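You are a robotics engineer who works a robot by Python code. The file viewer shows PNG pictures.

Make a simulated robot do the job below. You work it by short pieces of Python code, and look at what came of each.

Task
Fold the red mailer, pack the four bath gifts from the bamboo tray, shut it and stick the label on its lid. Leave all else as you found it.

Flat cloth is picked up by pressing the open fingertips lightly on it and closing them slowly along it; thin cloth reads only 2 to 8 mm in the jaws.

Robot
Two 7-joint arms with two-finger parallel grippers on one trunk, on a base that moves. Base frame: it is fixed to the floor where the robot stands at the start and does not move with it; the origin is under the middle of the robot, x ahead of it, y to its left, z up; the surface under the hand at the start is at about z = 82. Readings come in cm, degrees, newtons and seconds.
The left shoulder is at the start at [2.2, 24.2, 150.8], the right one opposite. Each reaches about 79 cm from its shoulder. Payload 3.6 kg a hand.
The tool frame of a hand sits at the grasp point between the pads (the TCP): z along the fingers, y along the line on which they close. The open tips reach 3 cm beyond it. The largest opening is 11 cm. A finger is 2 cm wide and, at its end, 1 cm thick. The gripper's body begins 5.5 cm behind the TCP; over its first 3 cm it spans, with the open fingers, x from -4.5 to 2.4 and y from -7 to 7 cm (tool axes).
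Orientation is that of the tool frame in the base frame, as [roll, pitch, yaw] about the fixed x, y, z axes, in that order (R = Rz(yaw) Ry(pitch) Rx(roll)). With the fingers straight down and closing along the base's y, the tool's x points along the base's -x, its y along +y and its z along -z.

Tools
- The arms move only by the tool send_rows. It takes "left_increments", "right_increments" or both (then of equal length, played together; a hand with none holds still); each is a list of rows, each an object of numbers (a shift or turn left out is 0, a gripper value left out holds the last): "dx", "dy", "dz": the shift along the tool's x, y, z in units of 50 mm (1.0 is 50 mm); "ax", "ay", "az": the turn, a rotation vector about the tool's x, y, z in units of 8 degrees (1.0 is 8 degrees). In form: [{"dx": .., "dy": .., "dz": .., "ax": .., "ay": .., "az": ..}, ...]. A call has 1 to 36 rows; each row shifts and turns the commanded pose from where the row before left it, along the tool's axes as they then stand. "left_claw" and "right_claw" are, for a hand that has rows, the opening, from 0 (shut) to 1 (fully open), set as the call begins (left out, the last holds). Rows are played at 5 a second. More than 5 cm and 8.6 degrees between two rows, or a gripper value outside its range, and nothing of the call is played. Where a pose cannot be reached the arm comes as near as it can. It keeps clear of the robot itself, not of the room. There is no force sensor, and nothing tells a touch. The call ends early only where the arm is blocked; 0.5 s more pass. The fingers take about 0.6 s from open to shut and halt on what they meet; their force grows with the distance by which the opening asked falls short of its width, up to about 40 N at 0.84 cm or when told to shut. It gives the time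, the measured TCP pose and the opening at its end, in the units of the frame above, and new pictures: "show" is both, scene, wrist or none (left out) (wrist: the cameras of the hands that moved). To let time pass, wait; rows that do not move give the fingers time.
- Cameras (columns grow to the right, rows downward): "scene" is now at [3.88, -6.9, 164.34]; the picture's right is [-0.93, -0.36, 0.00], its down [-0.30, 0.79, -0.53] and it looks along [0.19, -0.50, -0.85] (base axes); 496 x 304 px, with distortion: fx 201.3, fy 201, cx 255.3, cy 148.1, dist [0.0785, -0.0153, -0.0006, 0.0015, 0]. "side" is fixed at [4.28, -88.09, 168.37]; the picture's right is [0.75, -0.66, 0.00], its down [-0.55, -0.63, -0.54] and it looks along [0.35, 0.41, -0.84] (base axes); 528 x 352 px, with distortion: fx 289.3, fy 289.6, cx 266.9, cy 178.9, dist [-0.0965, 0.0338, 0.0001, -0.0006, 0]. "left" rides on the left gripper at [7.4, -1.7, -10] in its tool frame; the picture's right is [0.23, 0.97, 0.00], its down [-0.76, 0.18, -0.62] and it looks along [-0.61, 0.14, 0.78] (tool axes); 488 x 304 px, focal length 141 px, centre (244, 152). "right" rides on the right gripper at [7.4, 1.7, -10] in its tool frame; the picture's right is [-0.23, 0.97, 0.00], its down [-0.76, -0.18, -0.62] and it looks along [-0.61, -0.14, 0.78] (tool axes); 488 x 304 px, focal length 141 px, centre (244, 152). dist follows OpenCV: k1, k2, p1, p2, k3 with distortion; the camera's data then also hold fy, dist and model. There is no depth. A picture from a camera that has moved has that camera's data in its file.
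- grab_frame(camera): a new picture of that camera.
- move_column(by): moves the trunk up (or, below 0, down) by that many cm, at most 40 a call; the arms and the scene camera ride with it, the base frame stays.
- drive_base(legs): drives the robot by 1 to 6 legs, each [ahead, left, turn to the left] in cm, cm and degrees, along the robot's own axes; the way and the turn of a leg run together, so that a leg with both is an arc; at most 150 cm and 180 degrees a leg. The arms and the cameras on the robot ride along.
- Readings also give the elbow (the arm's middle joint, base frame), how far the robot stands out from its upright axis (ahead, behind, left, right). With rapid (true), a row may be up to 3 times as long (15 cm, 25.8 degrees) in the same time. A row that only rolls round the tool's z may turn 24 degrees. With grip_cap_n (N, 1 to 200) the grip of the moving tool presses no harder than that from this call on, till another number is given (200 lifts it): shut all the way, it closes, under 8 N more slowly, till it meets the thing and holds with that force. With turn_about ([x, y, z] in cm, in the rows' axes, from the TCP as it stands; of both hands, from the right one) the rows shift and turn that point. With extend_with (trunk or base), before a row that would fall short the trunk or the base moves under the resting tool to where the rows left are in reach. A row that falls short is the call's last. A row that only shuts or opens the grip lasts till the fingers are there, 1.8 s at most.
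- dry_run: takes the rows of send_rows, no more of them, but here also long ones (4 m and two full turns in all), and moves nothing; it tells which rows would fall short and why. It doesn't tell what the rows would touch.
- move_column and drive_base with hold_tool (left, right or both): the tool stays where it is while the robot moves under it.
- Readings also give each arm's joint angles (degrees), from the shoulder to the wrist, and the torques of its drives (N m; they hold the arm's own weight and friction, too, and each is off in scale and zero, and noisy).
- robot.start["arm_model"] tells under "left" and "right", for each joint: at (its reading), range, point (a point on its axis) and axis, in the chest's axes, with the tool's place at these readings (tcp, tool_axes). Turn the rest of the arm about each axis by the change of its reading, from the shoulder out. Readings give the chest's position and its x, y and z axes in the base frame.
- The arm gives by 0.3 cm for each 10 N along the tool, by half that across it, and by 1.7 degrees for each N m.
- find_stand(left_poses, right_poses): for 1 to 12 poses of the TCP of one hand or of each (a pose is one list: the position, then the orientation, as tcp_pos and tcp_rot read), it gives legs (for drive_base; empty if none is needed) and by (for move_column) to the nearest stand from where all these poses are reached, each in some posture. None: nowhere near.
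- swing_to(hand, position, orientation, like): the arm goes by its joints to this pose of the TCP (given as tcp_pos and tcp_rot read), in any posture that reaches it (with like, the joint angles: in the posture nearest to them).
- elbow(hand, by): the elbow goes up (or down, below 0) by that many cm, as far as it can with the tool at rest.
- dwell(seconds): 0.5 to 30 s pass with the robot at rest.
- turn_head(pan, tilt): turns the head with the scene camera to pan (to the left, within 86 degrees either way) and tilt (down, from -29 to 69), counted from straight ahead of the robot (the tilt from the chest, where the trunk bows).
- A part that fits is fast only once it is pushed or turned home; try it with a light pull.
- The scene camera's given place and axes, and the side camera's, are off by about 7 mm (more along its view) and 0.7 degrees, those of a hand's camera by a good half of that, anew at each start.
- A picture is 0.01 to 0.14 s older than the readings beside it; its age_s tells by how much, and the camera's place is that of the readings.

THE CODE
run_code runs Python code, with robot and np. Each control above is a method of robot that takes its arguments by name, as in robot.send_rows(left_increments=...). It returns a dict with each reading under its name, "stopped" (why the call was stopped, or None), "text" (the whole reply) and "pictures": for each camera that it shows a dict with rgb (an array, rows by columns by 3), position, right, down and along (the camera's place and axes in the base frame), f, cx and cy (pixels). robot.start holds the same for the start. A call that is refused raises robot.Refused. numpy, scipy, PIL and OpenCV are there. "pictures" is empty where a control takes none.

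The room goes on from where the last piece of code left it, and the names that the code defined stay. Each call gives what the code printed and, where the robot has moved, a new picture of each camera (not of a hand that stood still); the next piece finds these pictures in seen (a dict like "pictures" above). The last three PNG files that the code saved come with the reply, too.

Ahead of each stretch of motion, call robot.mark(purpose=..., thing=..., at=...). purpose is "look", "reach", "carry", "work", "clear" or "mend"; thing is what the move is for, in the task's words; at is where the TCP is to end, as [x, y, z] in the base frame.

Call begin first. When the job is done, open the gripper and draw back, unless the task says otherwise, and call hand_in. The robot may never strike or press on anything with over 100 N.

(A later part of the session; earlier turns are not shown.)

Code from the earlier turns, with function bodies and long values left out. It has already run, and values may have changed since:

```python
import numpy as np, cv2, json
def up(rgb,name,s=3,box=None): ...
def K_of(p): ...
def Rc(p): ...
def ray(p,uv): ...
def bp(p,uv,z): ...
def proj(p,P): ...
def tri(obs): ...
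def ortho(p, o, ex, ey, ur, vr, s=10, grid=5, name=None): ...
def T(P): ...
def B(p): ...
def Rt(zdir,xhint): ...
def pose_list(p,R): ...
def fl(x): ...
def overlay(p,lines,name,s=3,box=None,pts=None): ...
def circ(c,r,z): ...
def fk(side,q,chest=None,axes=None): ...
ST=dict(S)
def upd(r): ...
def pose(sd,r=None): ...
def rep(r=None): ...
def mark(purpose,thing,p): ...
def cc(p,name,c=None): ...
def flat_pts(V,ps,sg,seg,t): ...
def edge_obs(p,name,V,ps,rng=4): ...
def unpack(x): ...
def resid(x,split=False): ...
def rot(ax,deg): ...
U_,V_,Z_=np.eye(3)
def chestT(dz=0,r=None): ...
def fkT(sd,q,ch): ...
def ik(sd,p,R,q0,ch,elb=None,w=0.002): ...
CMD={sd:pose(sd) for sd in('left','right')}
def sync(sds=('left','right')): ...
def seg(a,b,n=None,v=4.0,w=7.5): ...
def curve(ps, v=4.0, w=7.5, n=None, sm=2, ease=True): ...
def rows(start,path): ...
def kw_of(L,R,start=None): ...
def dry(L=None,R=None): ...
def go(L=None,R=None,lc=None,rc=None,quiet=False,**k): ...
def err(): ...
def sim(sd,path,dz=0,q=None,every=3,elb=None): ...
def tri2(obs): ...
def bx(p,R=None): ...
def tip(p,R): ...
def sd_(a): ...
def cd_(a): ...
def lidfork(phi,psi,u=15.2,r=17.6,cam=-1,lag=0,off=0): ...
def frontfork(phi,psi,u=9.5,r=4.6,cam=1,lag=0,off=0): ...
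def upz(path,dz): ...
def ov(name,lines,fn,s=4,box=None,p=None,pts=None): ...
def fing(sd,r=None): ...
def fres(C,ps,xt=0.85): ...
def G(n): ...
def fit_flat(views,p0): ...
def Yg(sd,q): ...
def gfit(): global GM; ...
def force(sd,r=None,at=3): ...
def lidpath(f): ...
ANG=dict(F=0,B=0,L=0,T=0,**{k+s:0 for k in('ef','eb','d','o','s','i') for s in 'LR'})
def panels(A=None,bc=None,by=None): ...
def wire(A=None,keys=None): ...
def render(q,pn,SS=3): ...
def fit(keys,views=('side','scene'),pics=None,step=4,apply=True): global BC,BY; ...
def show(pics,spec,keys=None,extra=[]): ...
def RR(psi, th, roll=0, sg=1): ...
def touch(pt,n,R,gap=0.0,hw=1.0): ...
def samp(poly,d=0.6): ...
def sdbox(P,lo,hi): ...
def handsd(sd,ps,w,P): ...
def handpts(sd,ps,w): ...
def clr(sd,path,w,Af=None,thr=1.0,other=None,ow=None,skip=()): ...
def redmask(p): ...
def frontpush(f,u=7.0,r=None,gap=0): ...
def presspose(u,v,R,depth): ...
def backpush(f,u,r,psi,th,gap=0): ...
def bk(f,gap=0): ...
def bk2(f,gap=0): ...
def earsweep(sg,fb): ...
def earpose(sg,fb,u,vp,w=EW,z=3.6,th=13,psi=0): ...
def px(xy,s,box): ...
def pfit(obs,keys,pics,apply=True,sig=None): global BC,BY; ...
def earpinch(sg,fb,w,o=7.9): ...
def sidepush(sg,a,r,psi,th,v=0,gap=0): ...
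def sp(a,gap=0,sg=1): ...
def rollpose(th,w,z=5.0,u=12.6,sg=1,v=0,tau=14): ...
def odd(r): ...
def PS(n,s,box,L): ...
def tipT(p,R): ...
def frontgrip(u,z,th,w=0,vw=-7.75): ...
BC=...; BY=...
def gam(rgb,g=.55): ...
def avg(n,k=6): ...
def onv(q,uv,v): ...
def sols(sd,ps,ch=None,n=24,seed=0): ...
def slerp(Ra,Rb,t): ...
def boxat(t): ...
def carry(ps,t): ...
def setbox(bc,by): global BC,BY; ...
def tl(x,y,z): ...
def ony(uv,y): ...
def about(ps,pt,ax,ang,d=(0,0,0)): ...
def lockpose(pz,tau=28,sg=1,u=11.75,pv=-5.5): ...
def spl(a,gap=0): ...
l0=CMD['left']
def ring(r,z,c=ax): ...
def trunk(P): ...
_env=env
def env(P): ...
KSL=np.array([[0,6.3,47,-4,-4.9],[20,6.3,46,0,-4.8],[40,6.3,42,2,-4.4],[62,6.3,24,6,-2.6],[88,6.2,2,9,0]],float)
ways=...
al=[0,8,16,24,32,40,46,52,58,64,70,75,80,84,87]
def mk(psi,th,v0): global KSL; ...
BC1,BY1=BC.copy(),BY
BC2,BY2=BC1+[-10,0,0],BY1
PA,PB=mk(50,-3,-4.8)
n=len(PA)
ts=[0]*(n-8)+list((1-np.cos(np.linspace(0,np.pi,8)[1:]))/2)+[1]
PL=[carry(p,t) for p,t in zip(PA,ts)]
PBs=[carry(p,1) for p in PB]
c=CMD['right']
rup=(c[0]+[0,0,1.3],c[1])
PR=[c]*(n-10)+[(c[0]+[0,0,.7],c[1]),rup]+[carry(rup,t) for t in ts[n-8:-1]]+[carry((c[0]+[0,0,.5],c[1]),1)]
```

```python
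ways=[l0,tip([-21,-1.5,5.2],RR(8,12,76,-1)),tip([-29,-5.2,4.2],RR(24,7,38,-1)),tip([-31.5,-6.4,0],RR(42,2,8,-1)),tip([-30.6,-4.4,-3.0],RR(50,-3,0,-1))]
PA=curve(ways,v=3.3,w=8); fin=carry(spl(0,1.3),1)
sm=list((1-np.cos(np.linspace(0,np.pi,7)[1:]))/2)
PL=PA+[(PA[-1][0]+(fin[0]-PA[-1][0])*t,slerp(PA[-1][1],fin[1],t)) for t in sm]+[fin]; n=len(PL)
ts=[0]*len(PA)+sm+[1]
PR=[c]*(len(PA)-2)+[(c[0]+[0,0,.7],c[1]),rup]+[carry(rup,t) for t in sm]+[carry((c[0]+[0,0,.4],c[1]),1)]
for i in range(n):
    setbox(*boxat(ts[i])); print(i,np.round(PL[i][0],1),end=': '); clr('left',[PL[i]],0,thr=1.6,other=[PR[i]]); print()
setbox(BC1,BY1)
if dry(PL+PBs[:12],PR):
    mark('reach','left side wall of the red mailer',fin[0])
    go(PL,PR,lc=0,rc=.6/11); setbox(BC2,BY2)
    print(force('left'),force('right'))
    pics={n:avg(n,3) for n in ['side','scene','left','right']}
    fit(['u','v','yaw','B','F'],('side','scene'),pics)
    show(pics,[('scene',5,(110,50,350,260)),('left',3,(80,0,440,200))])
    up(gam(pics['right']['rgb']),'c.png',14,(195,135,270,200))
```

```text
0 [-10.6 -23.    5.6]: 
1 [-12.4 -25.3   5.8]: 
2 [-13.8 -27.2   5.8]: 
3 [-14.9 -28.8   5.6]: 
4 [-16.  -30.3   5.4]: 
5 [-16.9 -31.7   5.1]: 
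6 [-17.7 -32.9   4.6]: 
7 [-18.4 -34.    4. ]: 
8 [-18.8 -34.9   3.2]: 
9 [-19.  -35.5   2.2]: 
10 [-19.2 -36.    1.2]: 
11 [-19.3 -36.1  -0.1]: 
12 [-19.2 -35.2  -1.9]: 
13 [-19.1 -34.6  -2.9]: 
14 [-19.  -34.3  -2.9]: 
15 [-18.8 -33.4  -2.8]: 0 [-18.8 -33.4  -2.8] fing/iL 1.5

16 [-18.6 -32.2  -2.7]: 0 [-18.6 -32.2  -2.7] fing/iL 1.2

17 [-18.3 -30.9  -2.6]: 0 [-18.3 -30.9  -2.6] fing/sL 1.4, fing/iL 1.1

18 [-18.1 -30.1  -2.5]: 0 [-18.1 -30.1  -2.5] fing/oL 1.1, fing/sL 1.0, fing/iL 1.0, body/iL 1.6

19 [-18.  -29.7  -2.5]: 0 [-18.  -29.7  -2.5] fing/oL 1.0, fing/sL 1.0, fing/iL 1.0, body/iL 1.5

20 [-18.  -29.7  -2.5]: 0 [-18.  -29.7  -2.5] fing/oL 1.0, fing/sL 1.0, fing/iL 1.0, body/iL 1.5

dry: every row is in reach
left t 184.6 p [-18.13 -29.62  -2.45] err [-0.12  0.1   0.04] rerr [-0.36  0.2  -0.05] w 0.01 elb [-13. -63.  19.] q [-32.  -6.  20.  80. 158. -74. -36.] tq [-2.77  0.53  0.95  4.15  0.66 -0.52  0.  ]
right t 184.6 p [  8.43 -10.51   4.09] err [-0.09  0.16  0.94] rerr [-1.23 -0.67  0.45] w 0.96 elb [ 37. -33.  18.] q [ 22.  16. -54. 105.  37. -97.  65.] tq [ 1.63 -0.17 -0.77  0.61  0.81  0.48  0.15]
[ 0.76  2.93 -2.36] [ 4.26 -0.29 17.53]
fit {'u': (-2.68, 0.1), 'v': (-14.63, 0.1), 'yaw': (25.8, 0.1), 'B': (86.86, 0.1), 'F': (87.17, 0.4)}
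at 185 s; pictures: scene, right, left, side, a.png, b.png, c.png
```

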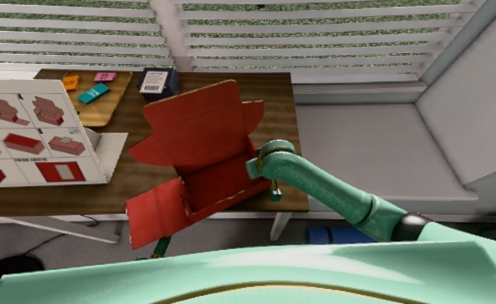

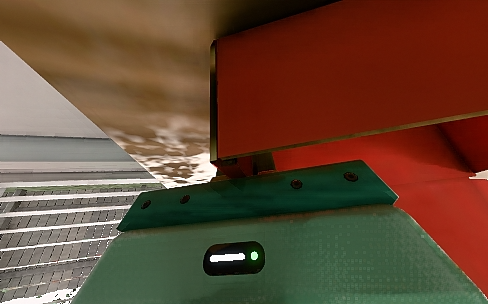

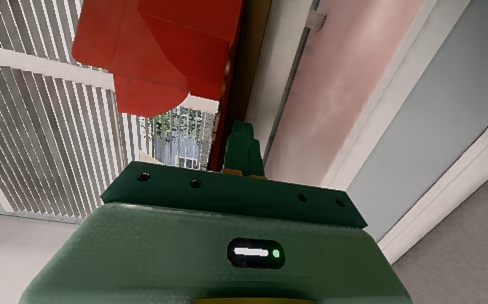

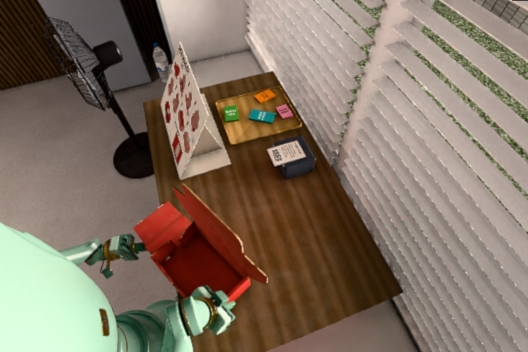

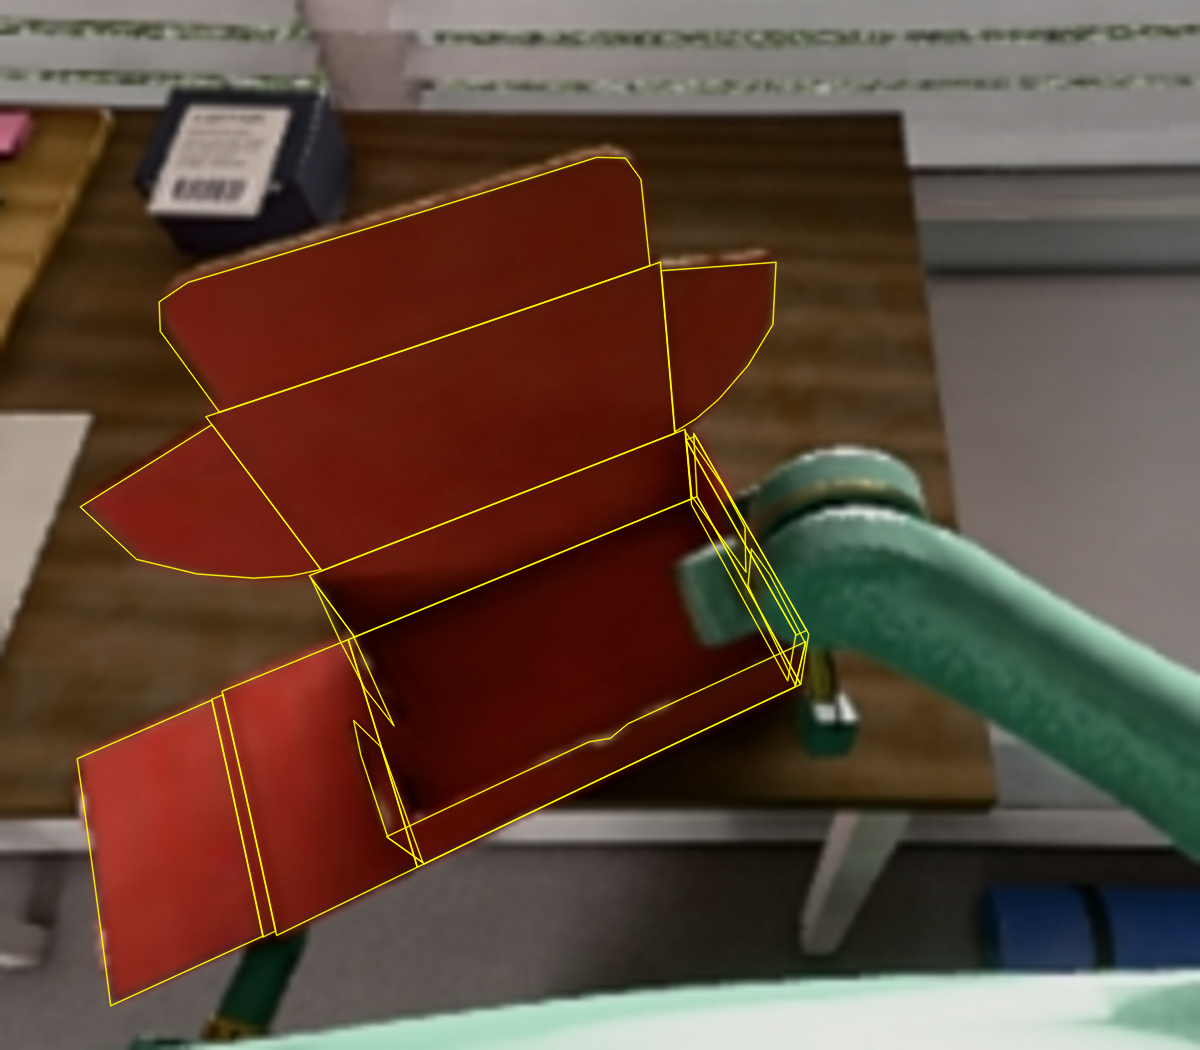

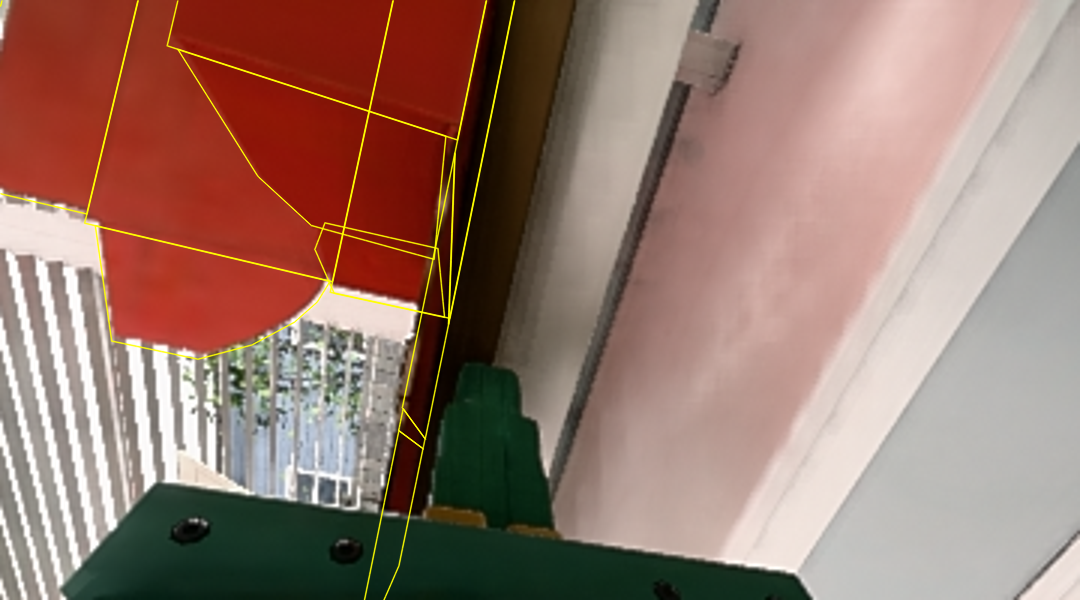

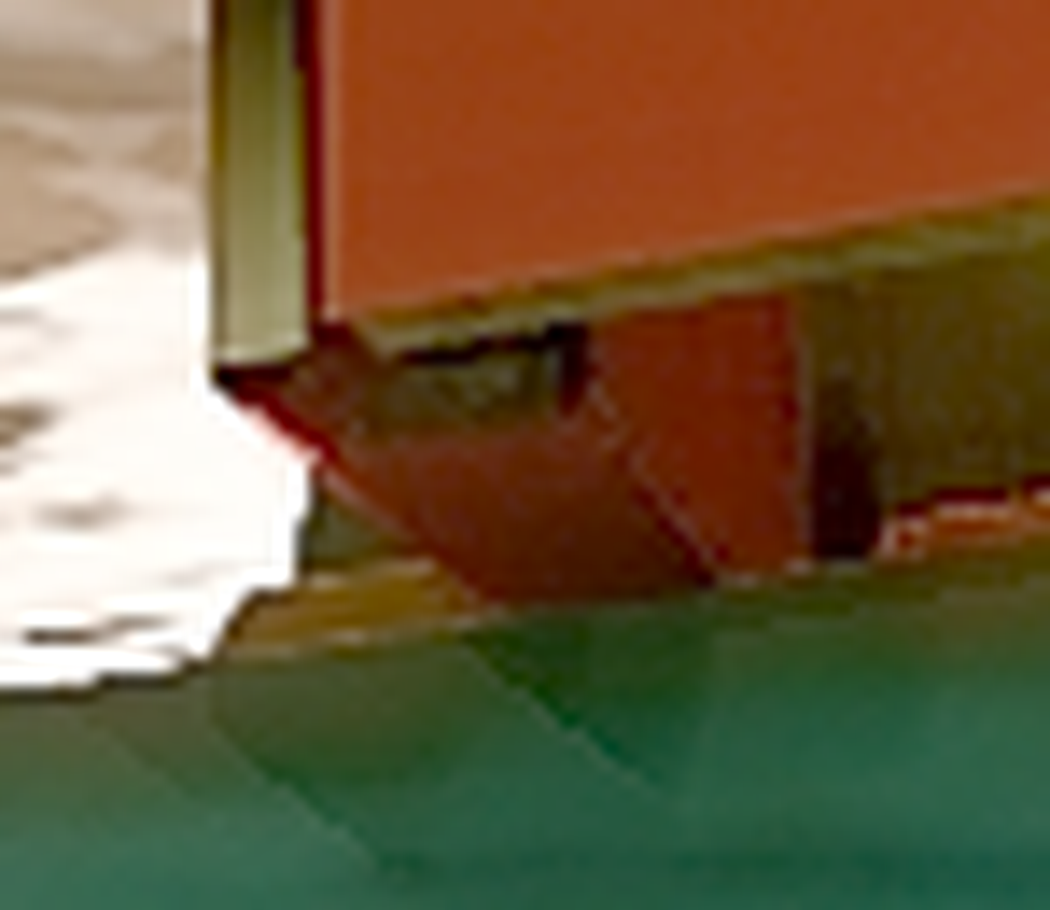

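```python
PB=[spl(a,.1 if a>80 else 0) for a in al]
mark('work','left side wall of the red mailer',PB[-1][0])
go(PB[:7],None)
print(force('left'),force('right'))
pics={n:avg(n,3) for n in ['side','scene','left','right']}
ANG['oL']=44
fit(['u','v','yaw','oL','tv'],('side','scene'),pics,apply=False)
show(pics,[('scene',5,(110,50,350,260)),('left',3,(80,0,440,200)),('side',5,(110,170,300,340))])
```

```text
left t 186.5 p [-18.16 -28.57   4.13] err [-0.05 -0.09  0.23] rerr [-0.68  0.02 -0.06] w 0.01 elb [-18. -67.  22.] q [-40.   2.  16. 102. 141. -62. -18.] tq [-2.55  1.26  1.46  6.3   1.21 -0.2   0.08]
right t 186.5 p [  8.59 -10.46   4.04] err [0.07 0.21 0.89] rerr [-1.51  0.19  0.11] w 0.96 elb [ 37. -33.  17.] q [ 22.  16. -54. 106.  38. -96.  65.] tq [ 1.58 -1.44 -2.13  0.27  0.86  0.15 -0.15]
[ 0.77  1.47 -4.39] [ 4.58  1.   18.21]
fit {'u': (-2.99, 0.1), 'v': (-14.46, 0.1), 'yaw': (25.01, 0.1), 'oL': (39.96, 0.3), 'tv': (2.45, 0.1)}
at 186 s; pictures: scene, left, side, a.png, b.png, c.png
```

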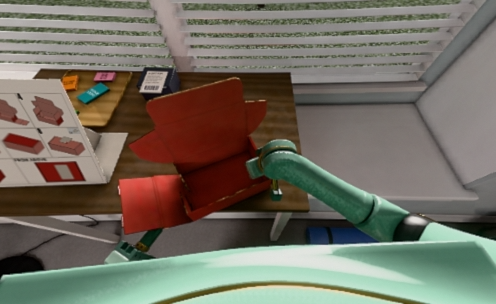

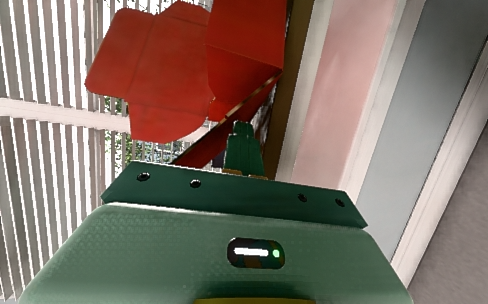

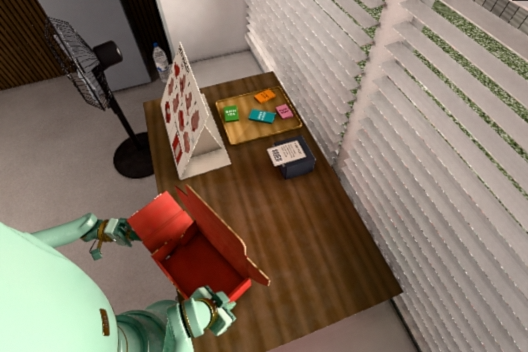

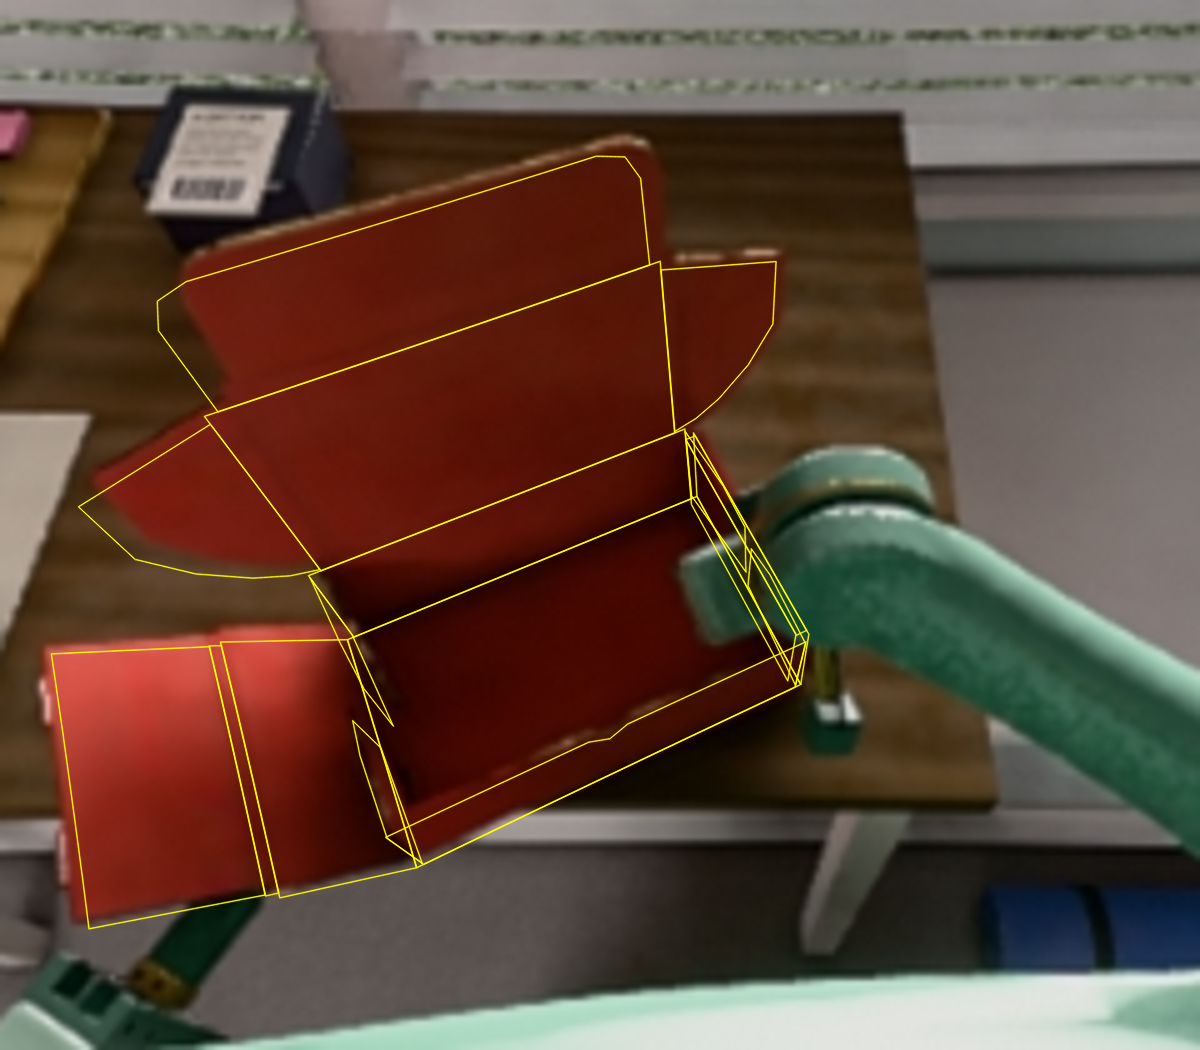

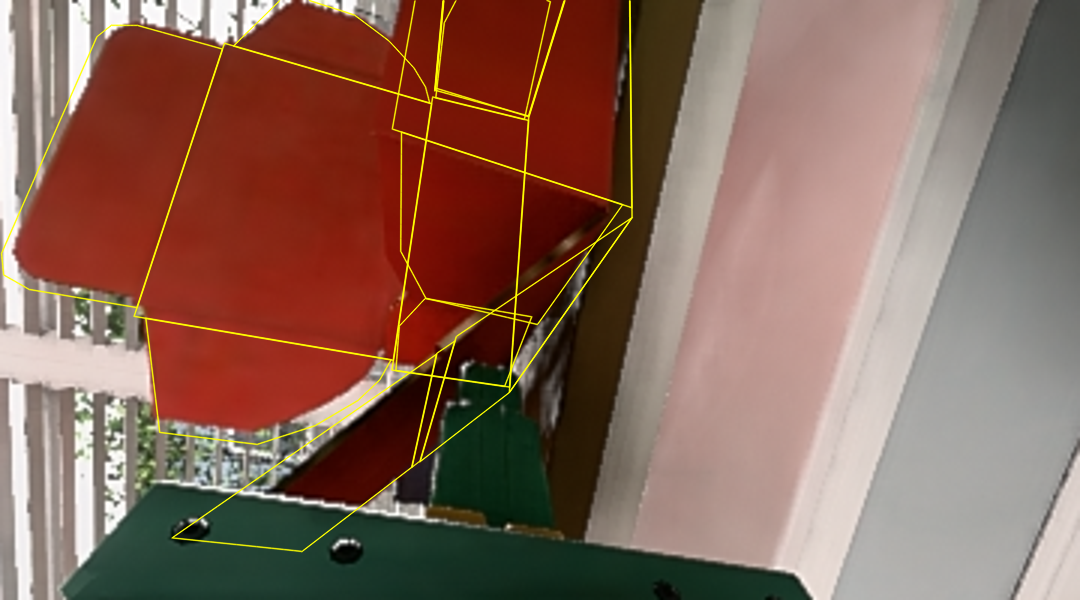

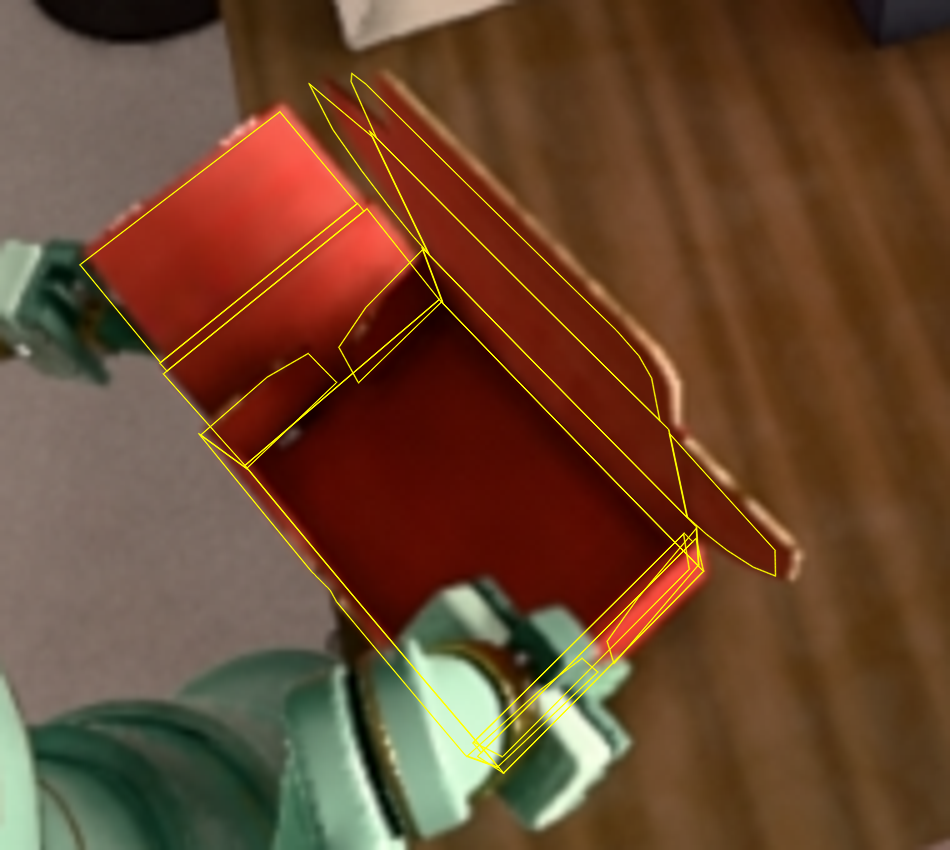

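```python
go(PB[7:],None)
print(force('left'),force('right'))
pics={n:avg(n,3) for n in ['side','scene','left','right']}
ANG['oL']=86
fit(['u','v','yaw','oL','tv'],('side','scene'),pics,apply=False)
show(pics,[('scene',5,(110,50,350,260)),('left',3,(40,0,400,220)),('side',5,(110,170,300,340))])
```

```text
left t 188.4 p [-17.09 -21.89   6.72] err [-0.14 -0.08 -0.01] rerr [-0.41  0.13 -0.04] w 0.01 elb [-32. -57.  21.] q [-22.  30.   1.  99. 138. -71.   5.] tq [2.64 5.43 3.5  5.41 1.05 0.34 0.09]
right t 188.4 p [  8.51 -10.57   3.97] err [-0.    0.09  0.82] rerr [-1.2  -0.74 -0.29] w 0.96 elb [ 37. -33.  17.] q [ 21.  15. -54. 106.  37. -97.  66.] tq [ 1.42 -0.8  -1.61  0.41  1.12  0.52 -0.17]
[-0.21 -0.58 -1.94] [ 5.07  0.59 18.39]
fit {'u': (-2.73, 0.1), 'v': (-14.37, 0.1), 'yaw': (24.71, 0.2), 'oL': (84.53, 0.2), 'tv': (0.62, 0.1)}
at 188 s; pictures: scene, left, side, a.png, b.png, c.png
```

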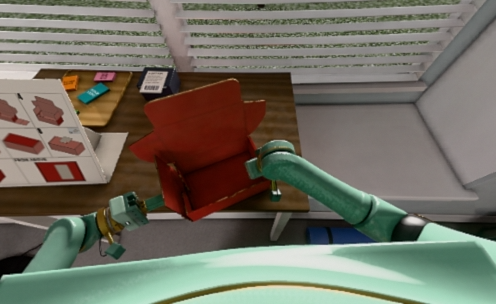

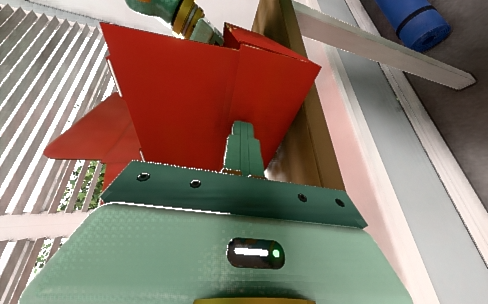

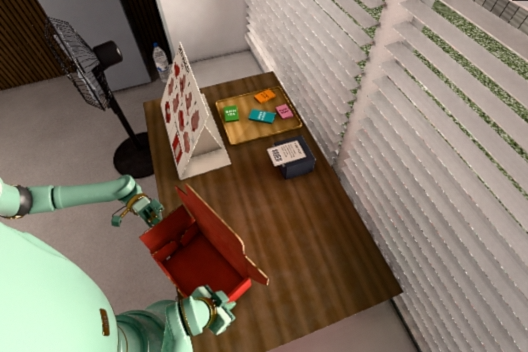

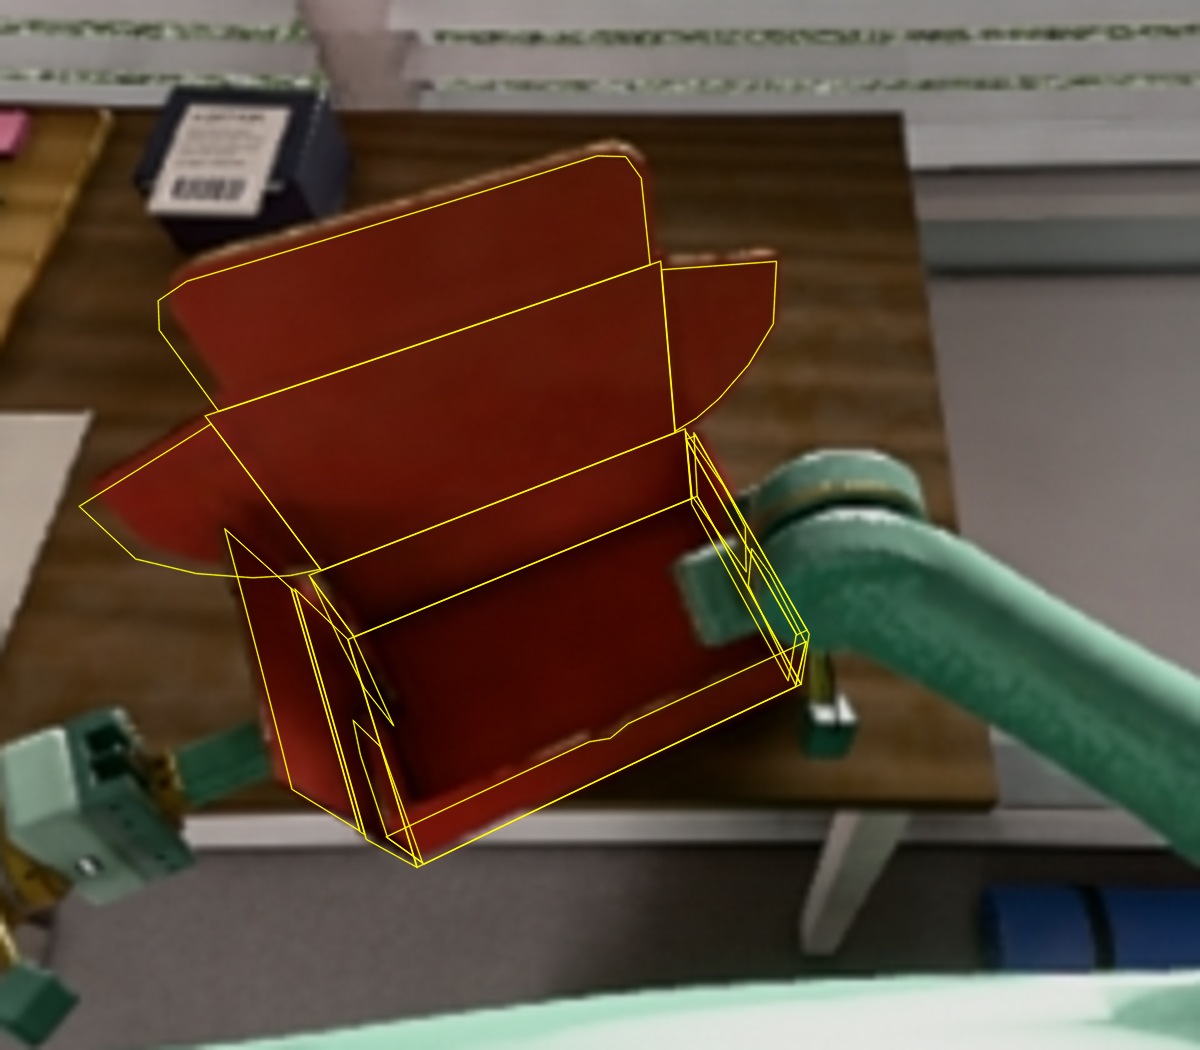

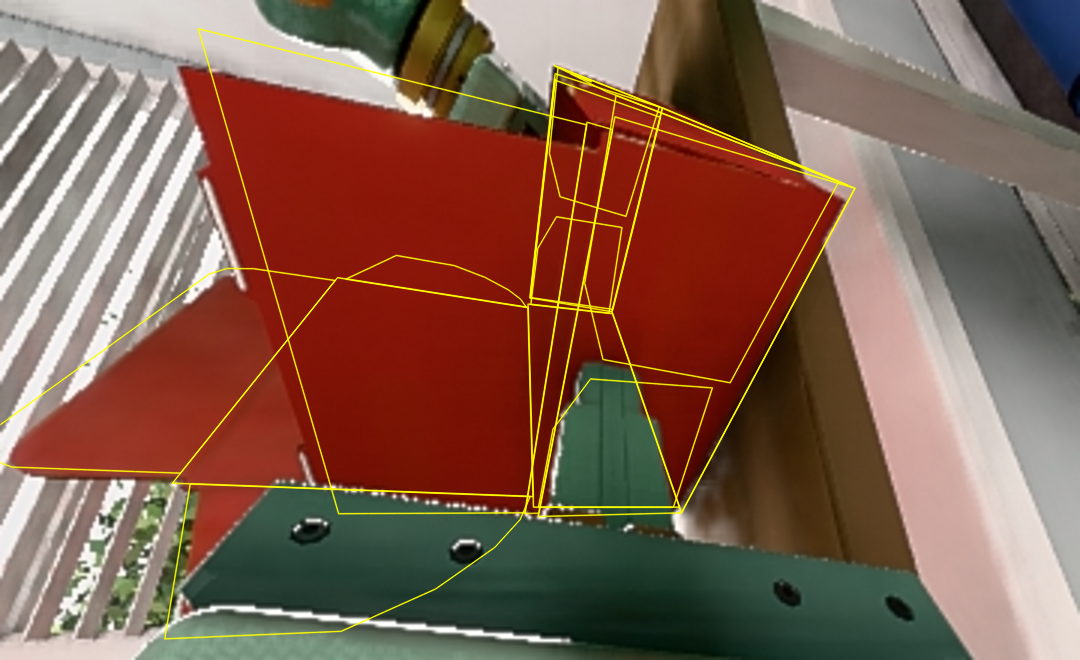

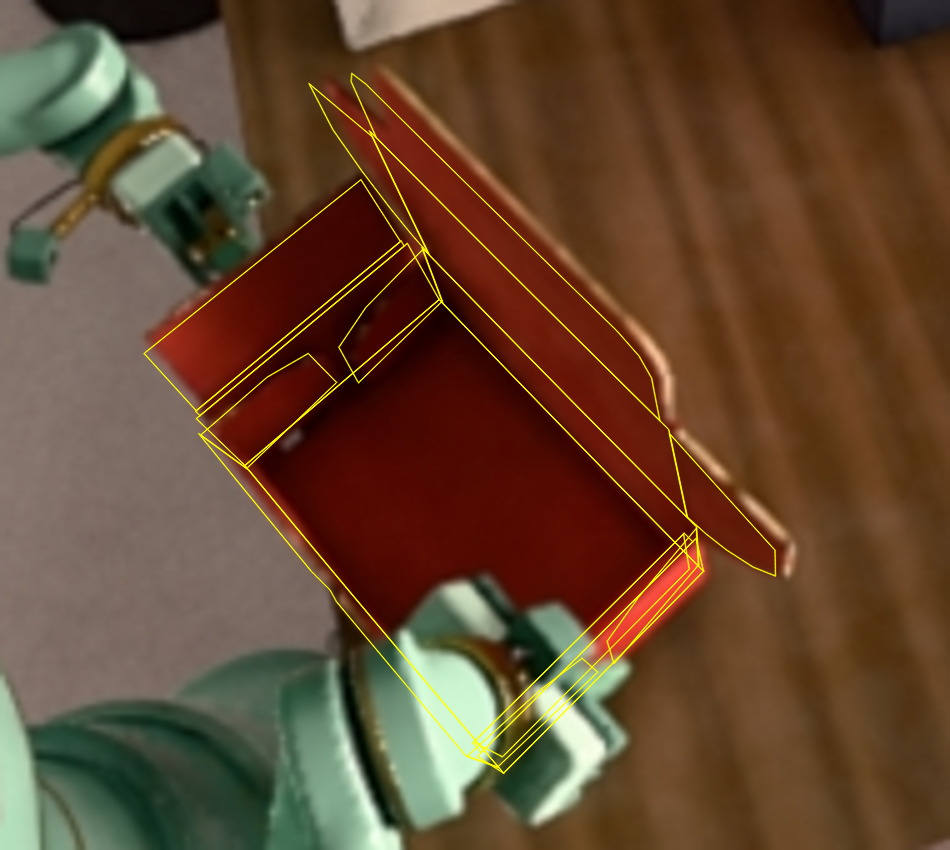

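```python
obs=PS('left',3,(40,0,400,220),[('oL',0,(845,203)),('oL',1,(600,133)),('iL',1,(180,68)),('F',1,(556,68))][:3])
fit(['u','v','yaw','oL','B'],('side','scene'),pics)
pfit(obs,['v','oL','u'],pics,apply=False)
BC1,BY1=BC.copy(),BY; BC2,BY2=BC1+[2,4,0],BY1
KR=[(9,4.2,13.0),(12,5.1,12.75),(19,5.1,12.6),(27,5.1,12.6),(35,5.1,12.6),(43,5.1,12.6),(51,5.1,12.6),(59,5.1,12.6),(67,5.0,12.6),(75,4.7,12.6),(83,4.2,12.6),(90,3.7,12.6),(90,3.3,12.6)]
PC=[rollpose(t,6,z=z,u=u,sg=-1) for t,z,u in KR]
ts=[0,0]+list((1-np.cos(np.linspace(0,np.pi,9)[1:]))/2)+[1]*3
c=CMD['right']; rup=(c[0]+[0,0,.8],c[1])
PL=[carry(p,t) for p,t in zip(PC,ts)]; PR=[carry(rup,t) for t in ts]
print(np.round(CMD['left'][0],2),np.round(PL[0][0],2))
for i in range(len(ts)):
    setbox(*boxat(ts[i])); clr('left',[PL[i]],6,lambda j:dict(oL=89),thr=1.5,other=[PR[i]],skip=('oL','sL','iL','efL','ebL'))
setbox(BC1,BY1)
dry(PL,PR)
```

```text
fit {'u': (-2.59, 0.1), 'v': (-14.36, 0.1), 'yaw': (24.48, 0.2), 'oL': (84.51, 0.1), 'B': (86.67, 0.1)}
pfit {'v': -14.41, 'oL': 81.25, 'u': -2.53} res [-0.  -0.1  5.5  3.3  0.3 -0.7]
[-16.96 -21.81   6.73] [-16.65 -20.86   7.86]
dry: every row is in reach
at 188 s; pictures: scene, side
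```

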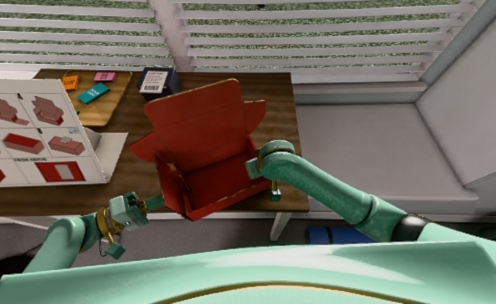

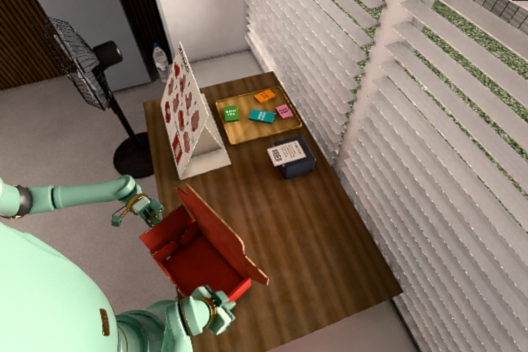

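```python
mark('work','inner wall of the left side of the red mailer',PL[-1][0])
go(PL,PR,lc=6/11); setbox(BC2,BY2)
print(force('left'),force('right'))
pics={n:avg(n,3) for n in ['side','scene','left','right']}
ANG.update(oL=88,sL=55,iL=76)
fit(['u','v','yaw','B'],('side','scene'),pics)
show(pics,[('scene',5,(110,50,350,260)),('left',3,(40,0,400,220)),('side',5,(110,170,300,340))])
up(gam(pics['left']['rgb']),'b.png',4,(100,0,370,190))
```

```text
left t 191.4 p [ -8.99 -14.89   6.46] err [0.03 0.11 0.02] rerr [-0.19 -0.3   0.07] w 6.02 elb [-27. -39.  18.] q [  19.   22.  -45.  116.   62. -132.  118.] tq [ 7.36  0.5   3.2   4.51 -0.12 -0.07 -0.05]
right t 191.4 p [10.55 -6.61  4.13] err [0.03 0.06 0.18] rerr [-0.67 -0.21 -0.05] w 0.96 elb [ 38. -31.  19.] q [ 25.  18. -52. 101.  40. -92.  60.] tq [ 9.54 -0.62  4.03  4.38 -0.73 -0.07  0.03]
[0.74 0.75 1.25] [-0.62 -2.41  2.05]
fit {'u': (-0.63, 0.1), 'v': (-10.47, 0.1), 'yaw': (25.01, 0.2), 'B': (88.49, 0.1)}
at 191 s; pictures: scene, right, left, side, a.png, c.png, b.png
```

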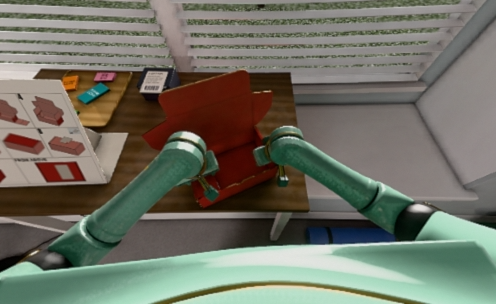

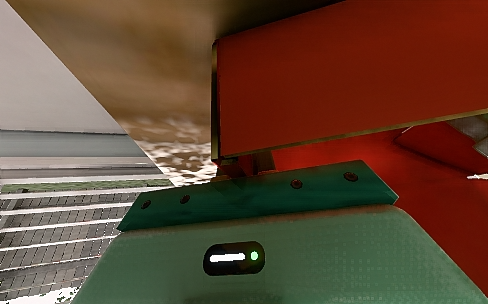

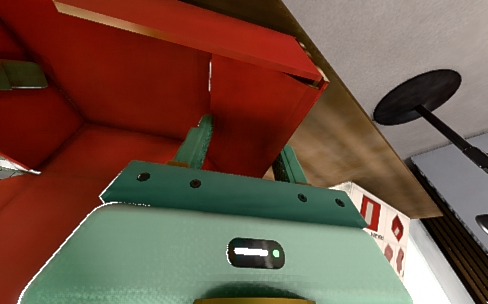

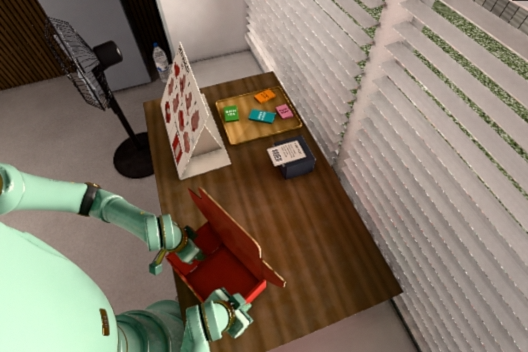

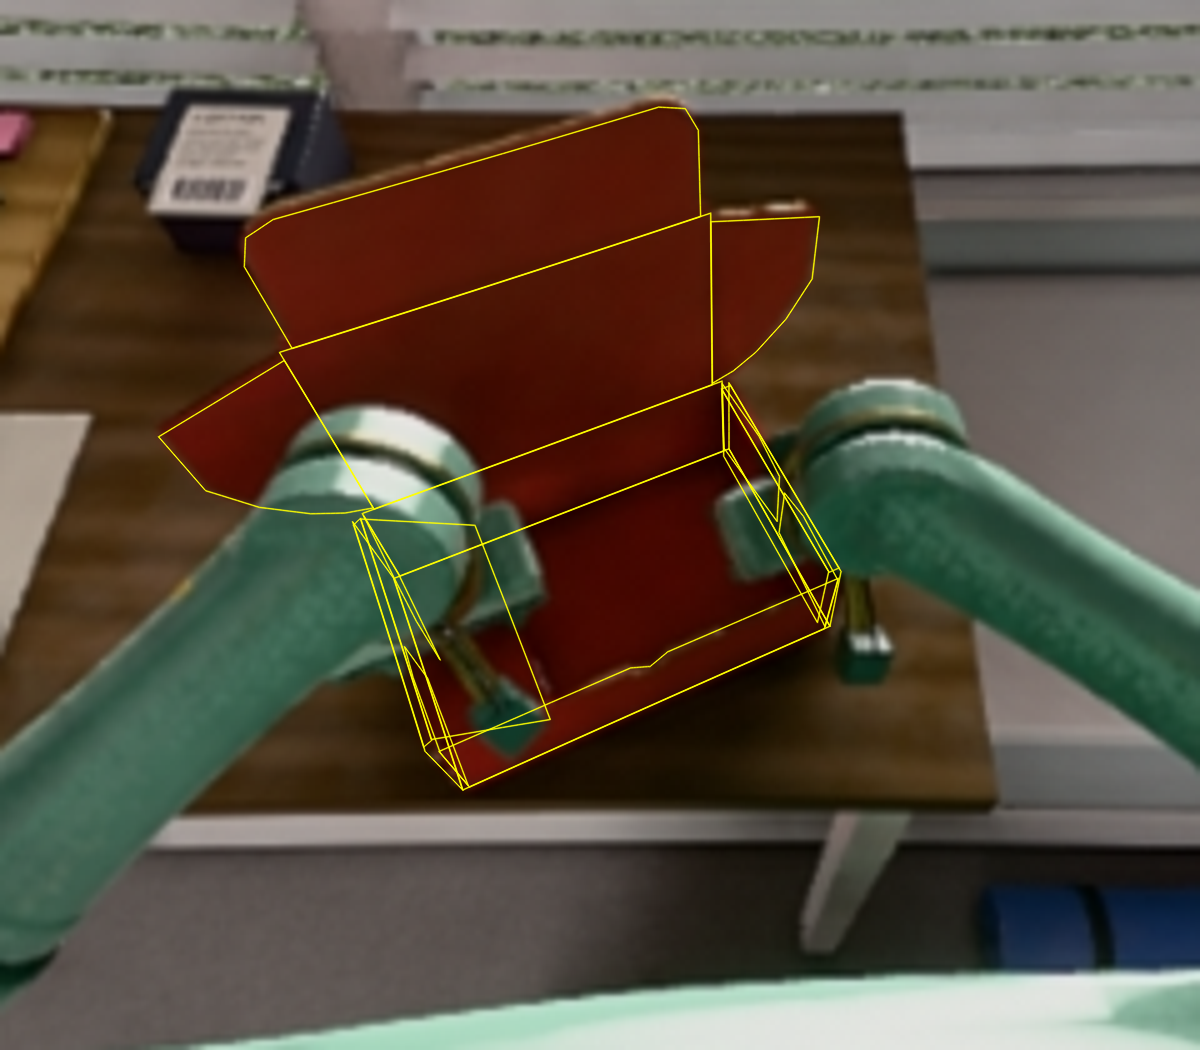

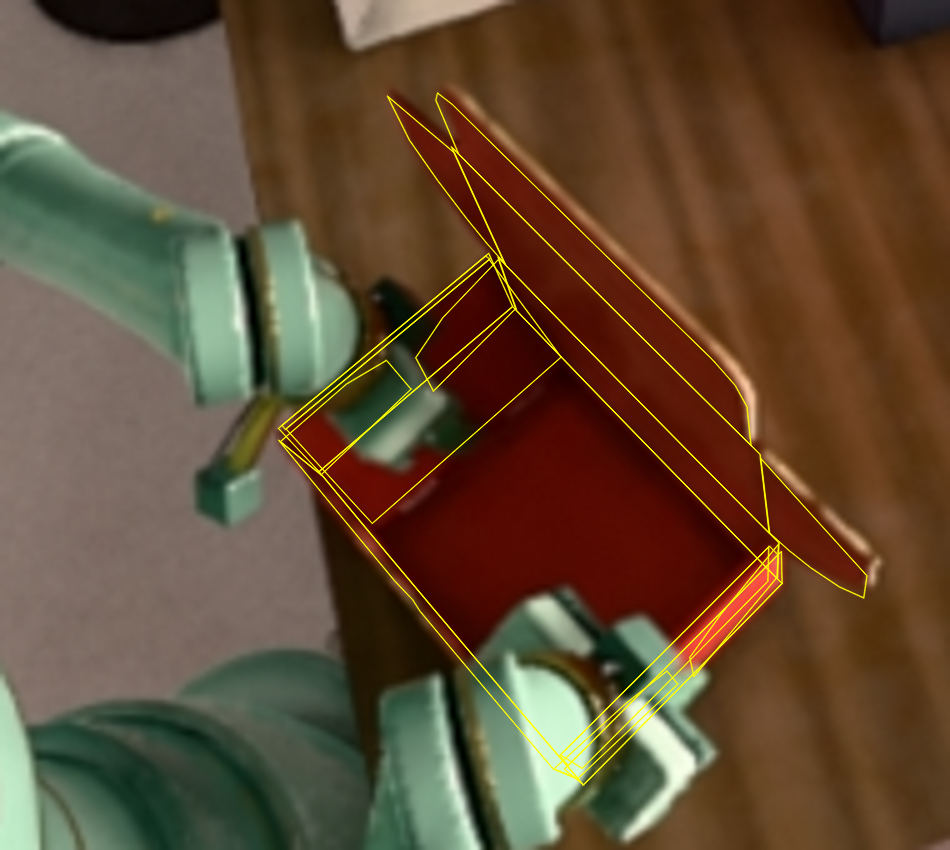

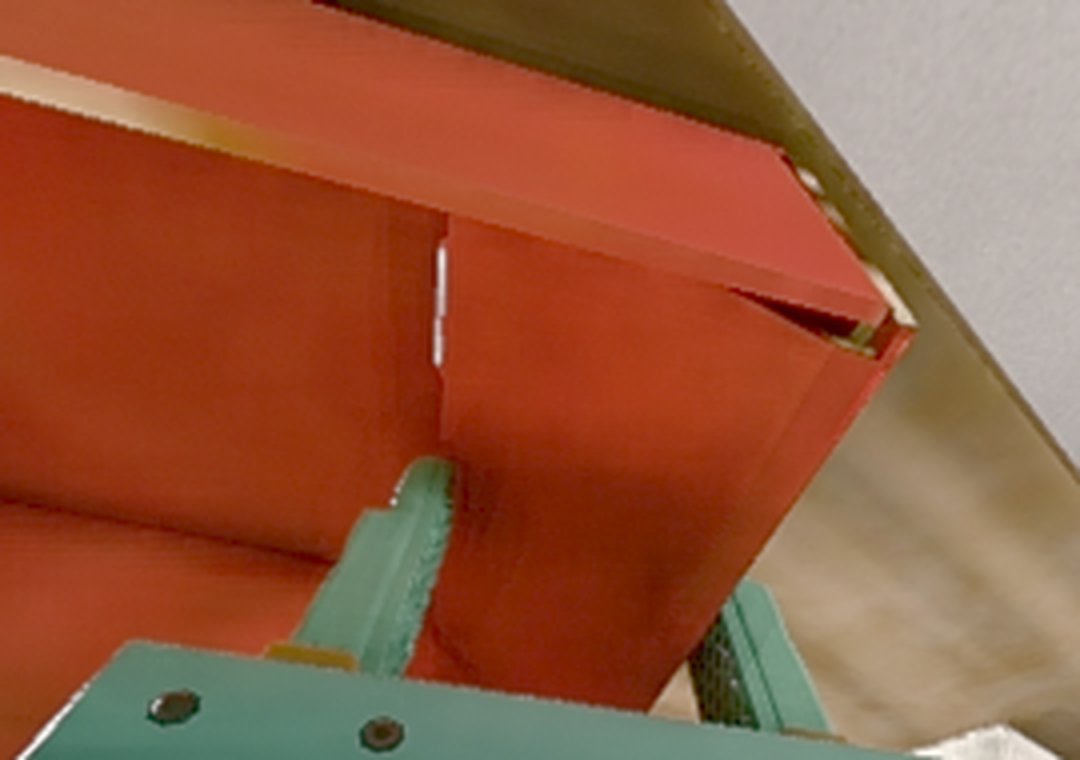

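```python
c=CMD['right']; Q=rot(Z_,BY)
R2=rot(Z_,8)@rollpose(90,0,tau=28)[1]; R2=rot(Z_,-BY)@R2
PRo=curve([c,(c[0]-5*c[1][:,2],c[1]),(c[0]-9*c[1][:,2]+[1,-1,2],c[1]),(np.array([23,-27,18.]),R2)],v=4)
clr('right',PRo,3.4,thr=1.0); print(len(PRo))
mark('clear','right side wall of the red mailer',PRo[-1][0])
go(None,[c]+PRo,rc=3.4/11)
pics={n:avg(n,4) for n in ['side','scene','left','right']}
fit(['u','v','yaw','B'],('side','scene'),pics)
up(gam(pics['side']['rgb']),'a.png',8,(180,220,300,320)); up(gam(pics['scene']['rgb']),'b.png',8,(190,110,310,210)); up(gam(pics['right']['rgb']),'c.png',4,(150,0,420,190))
```

```text
0 [10.9 -7.5  5.6] fing/ebR 0.9
9
!! None ['right hand out of reach, approached as far as the arm can: row 7 (row 7: joint 4 at its end (1 is at the shoulder); short by 0.7 cm and 1.0 degrees)']
left t 193.5 p [ -8.98 -14.88   6.45] err [0.04 0.12 0.01] rerr [-0.15 -0.39  0.05] w 6.02 elb [-27. -39.  18.] q [  19.   22.  -45.  116.   62. -131.  118.] tq [ 6.94  0.24  3.37  4.91 -0.13 -0.32  0.05]
right t 193.5 p [ 17.72 -18.76  15.88] err [-5.28  8.24 -2.12] rerr [ 0.02 -0.09  9.05] w 3.41 elb [ 42. -39.  18.] q [  10.   25.  -44.  144.   56. -135.   89.] tq [ 5.1   1.3   2.56  4.69 -0.13 -0.07  0.03]
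fit {'u': (-0.66, 0.1), 'v': (-10.52, 0.1), 'yaw': (25.26, 0.2), 'B': (87.56, 0.1)}
at 194 s; pictures: scene, right, side, a.png, b.png, c.png
```

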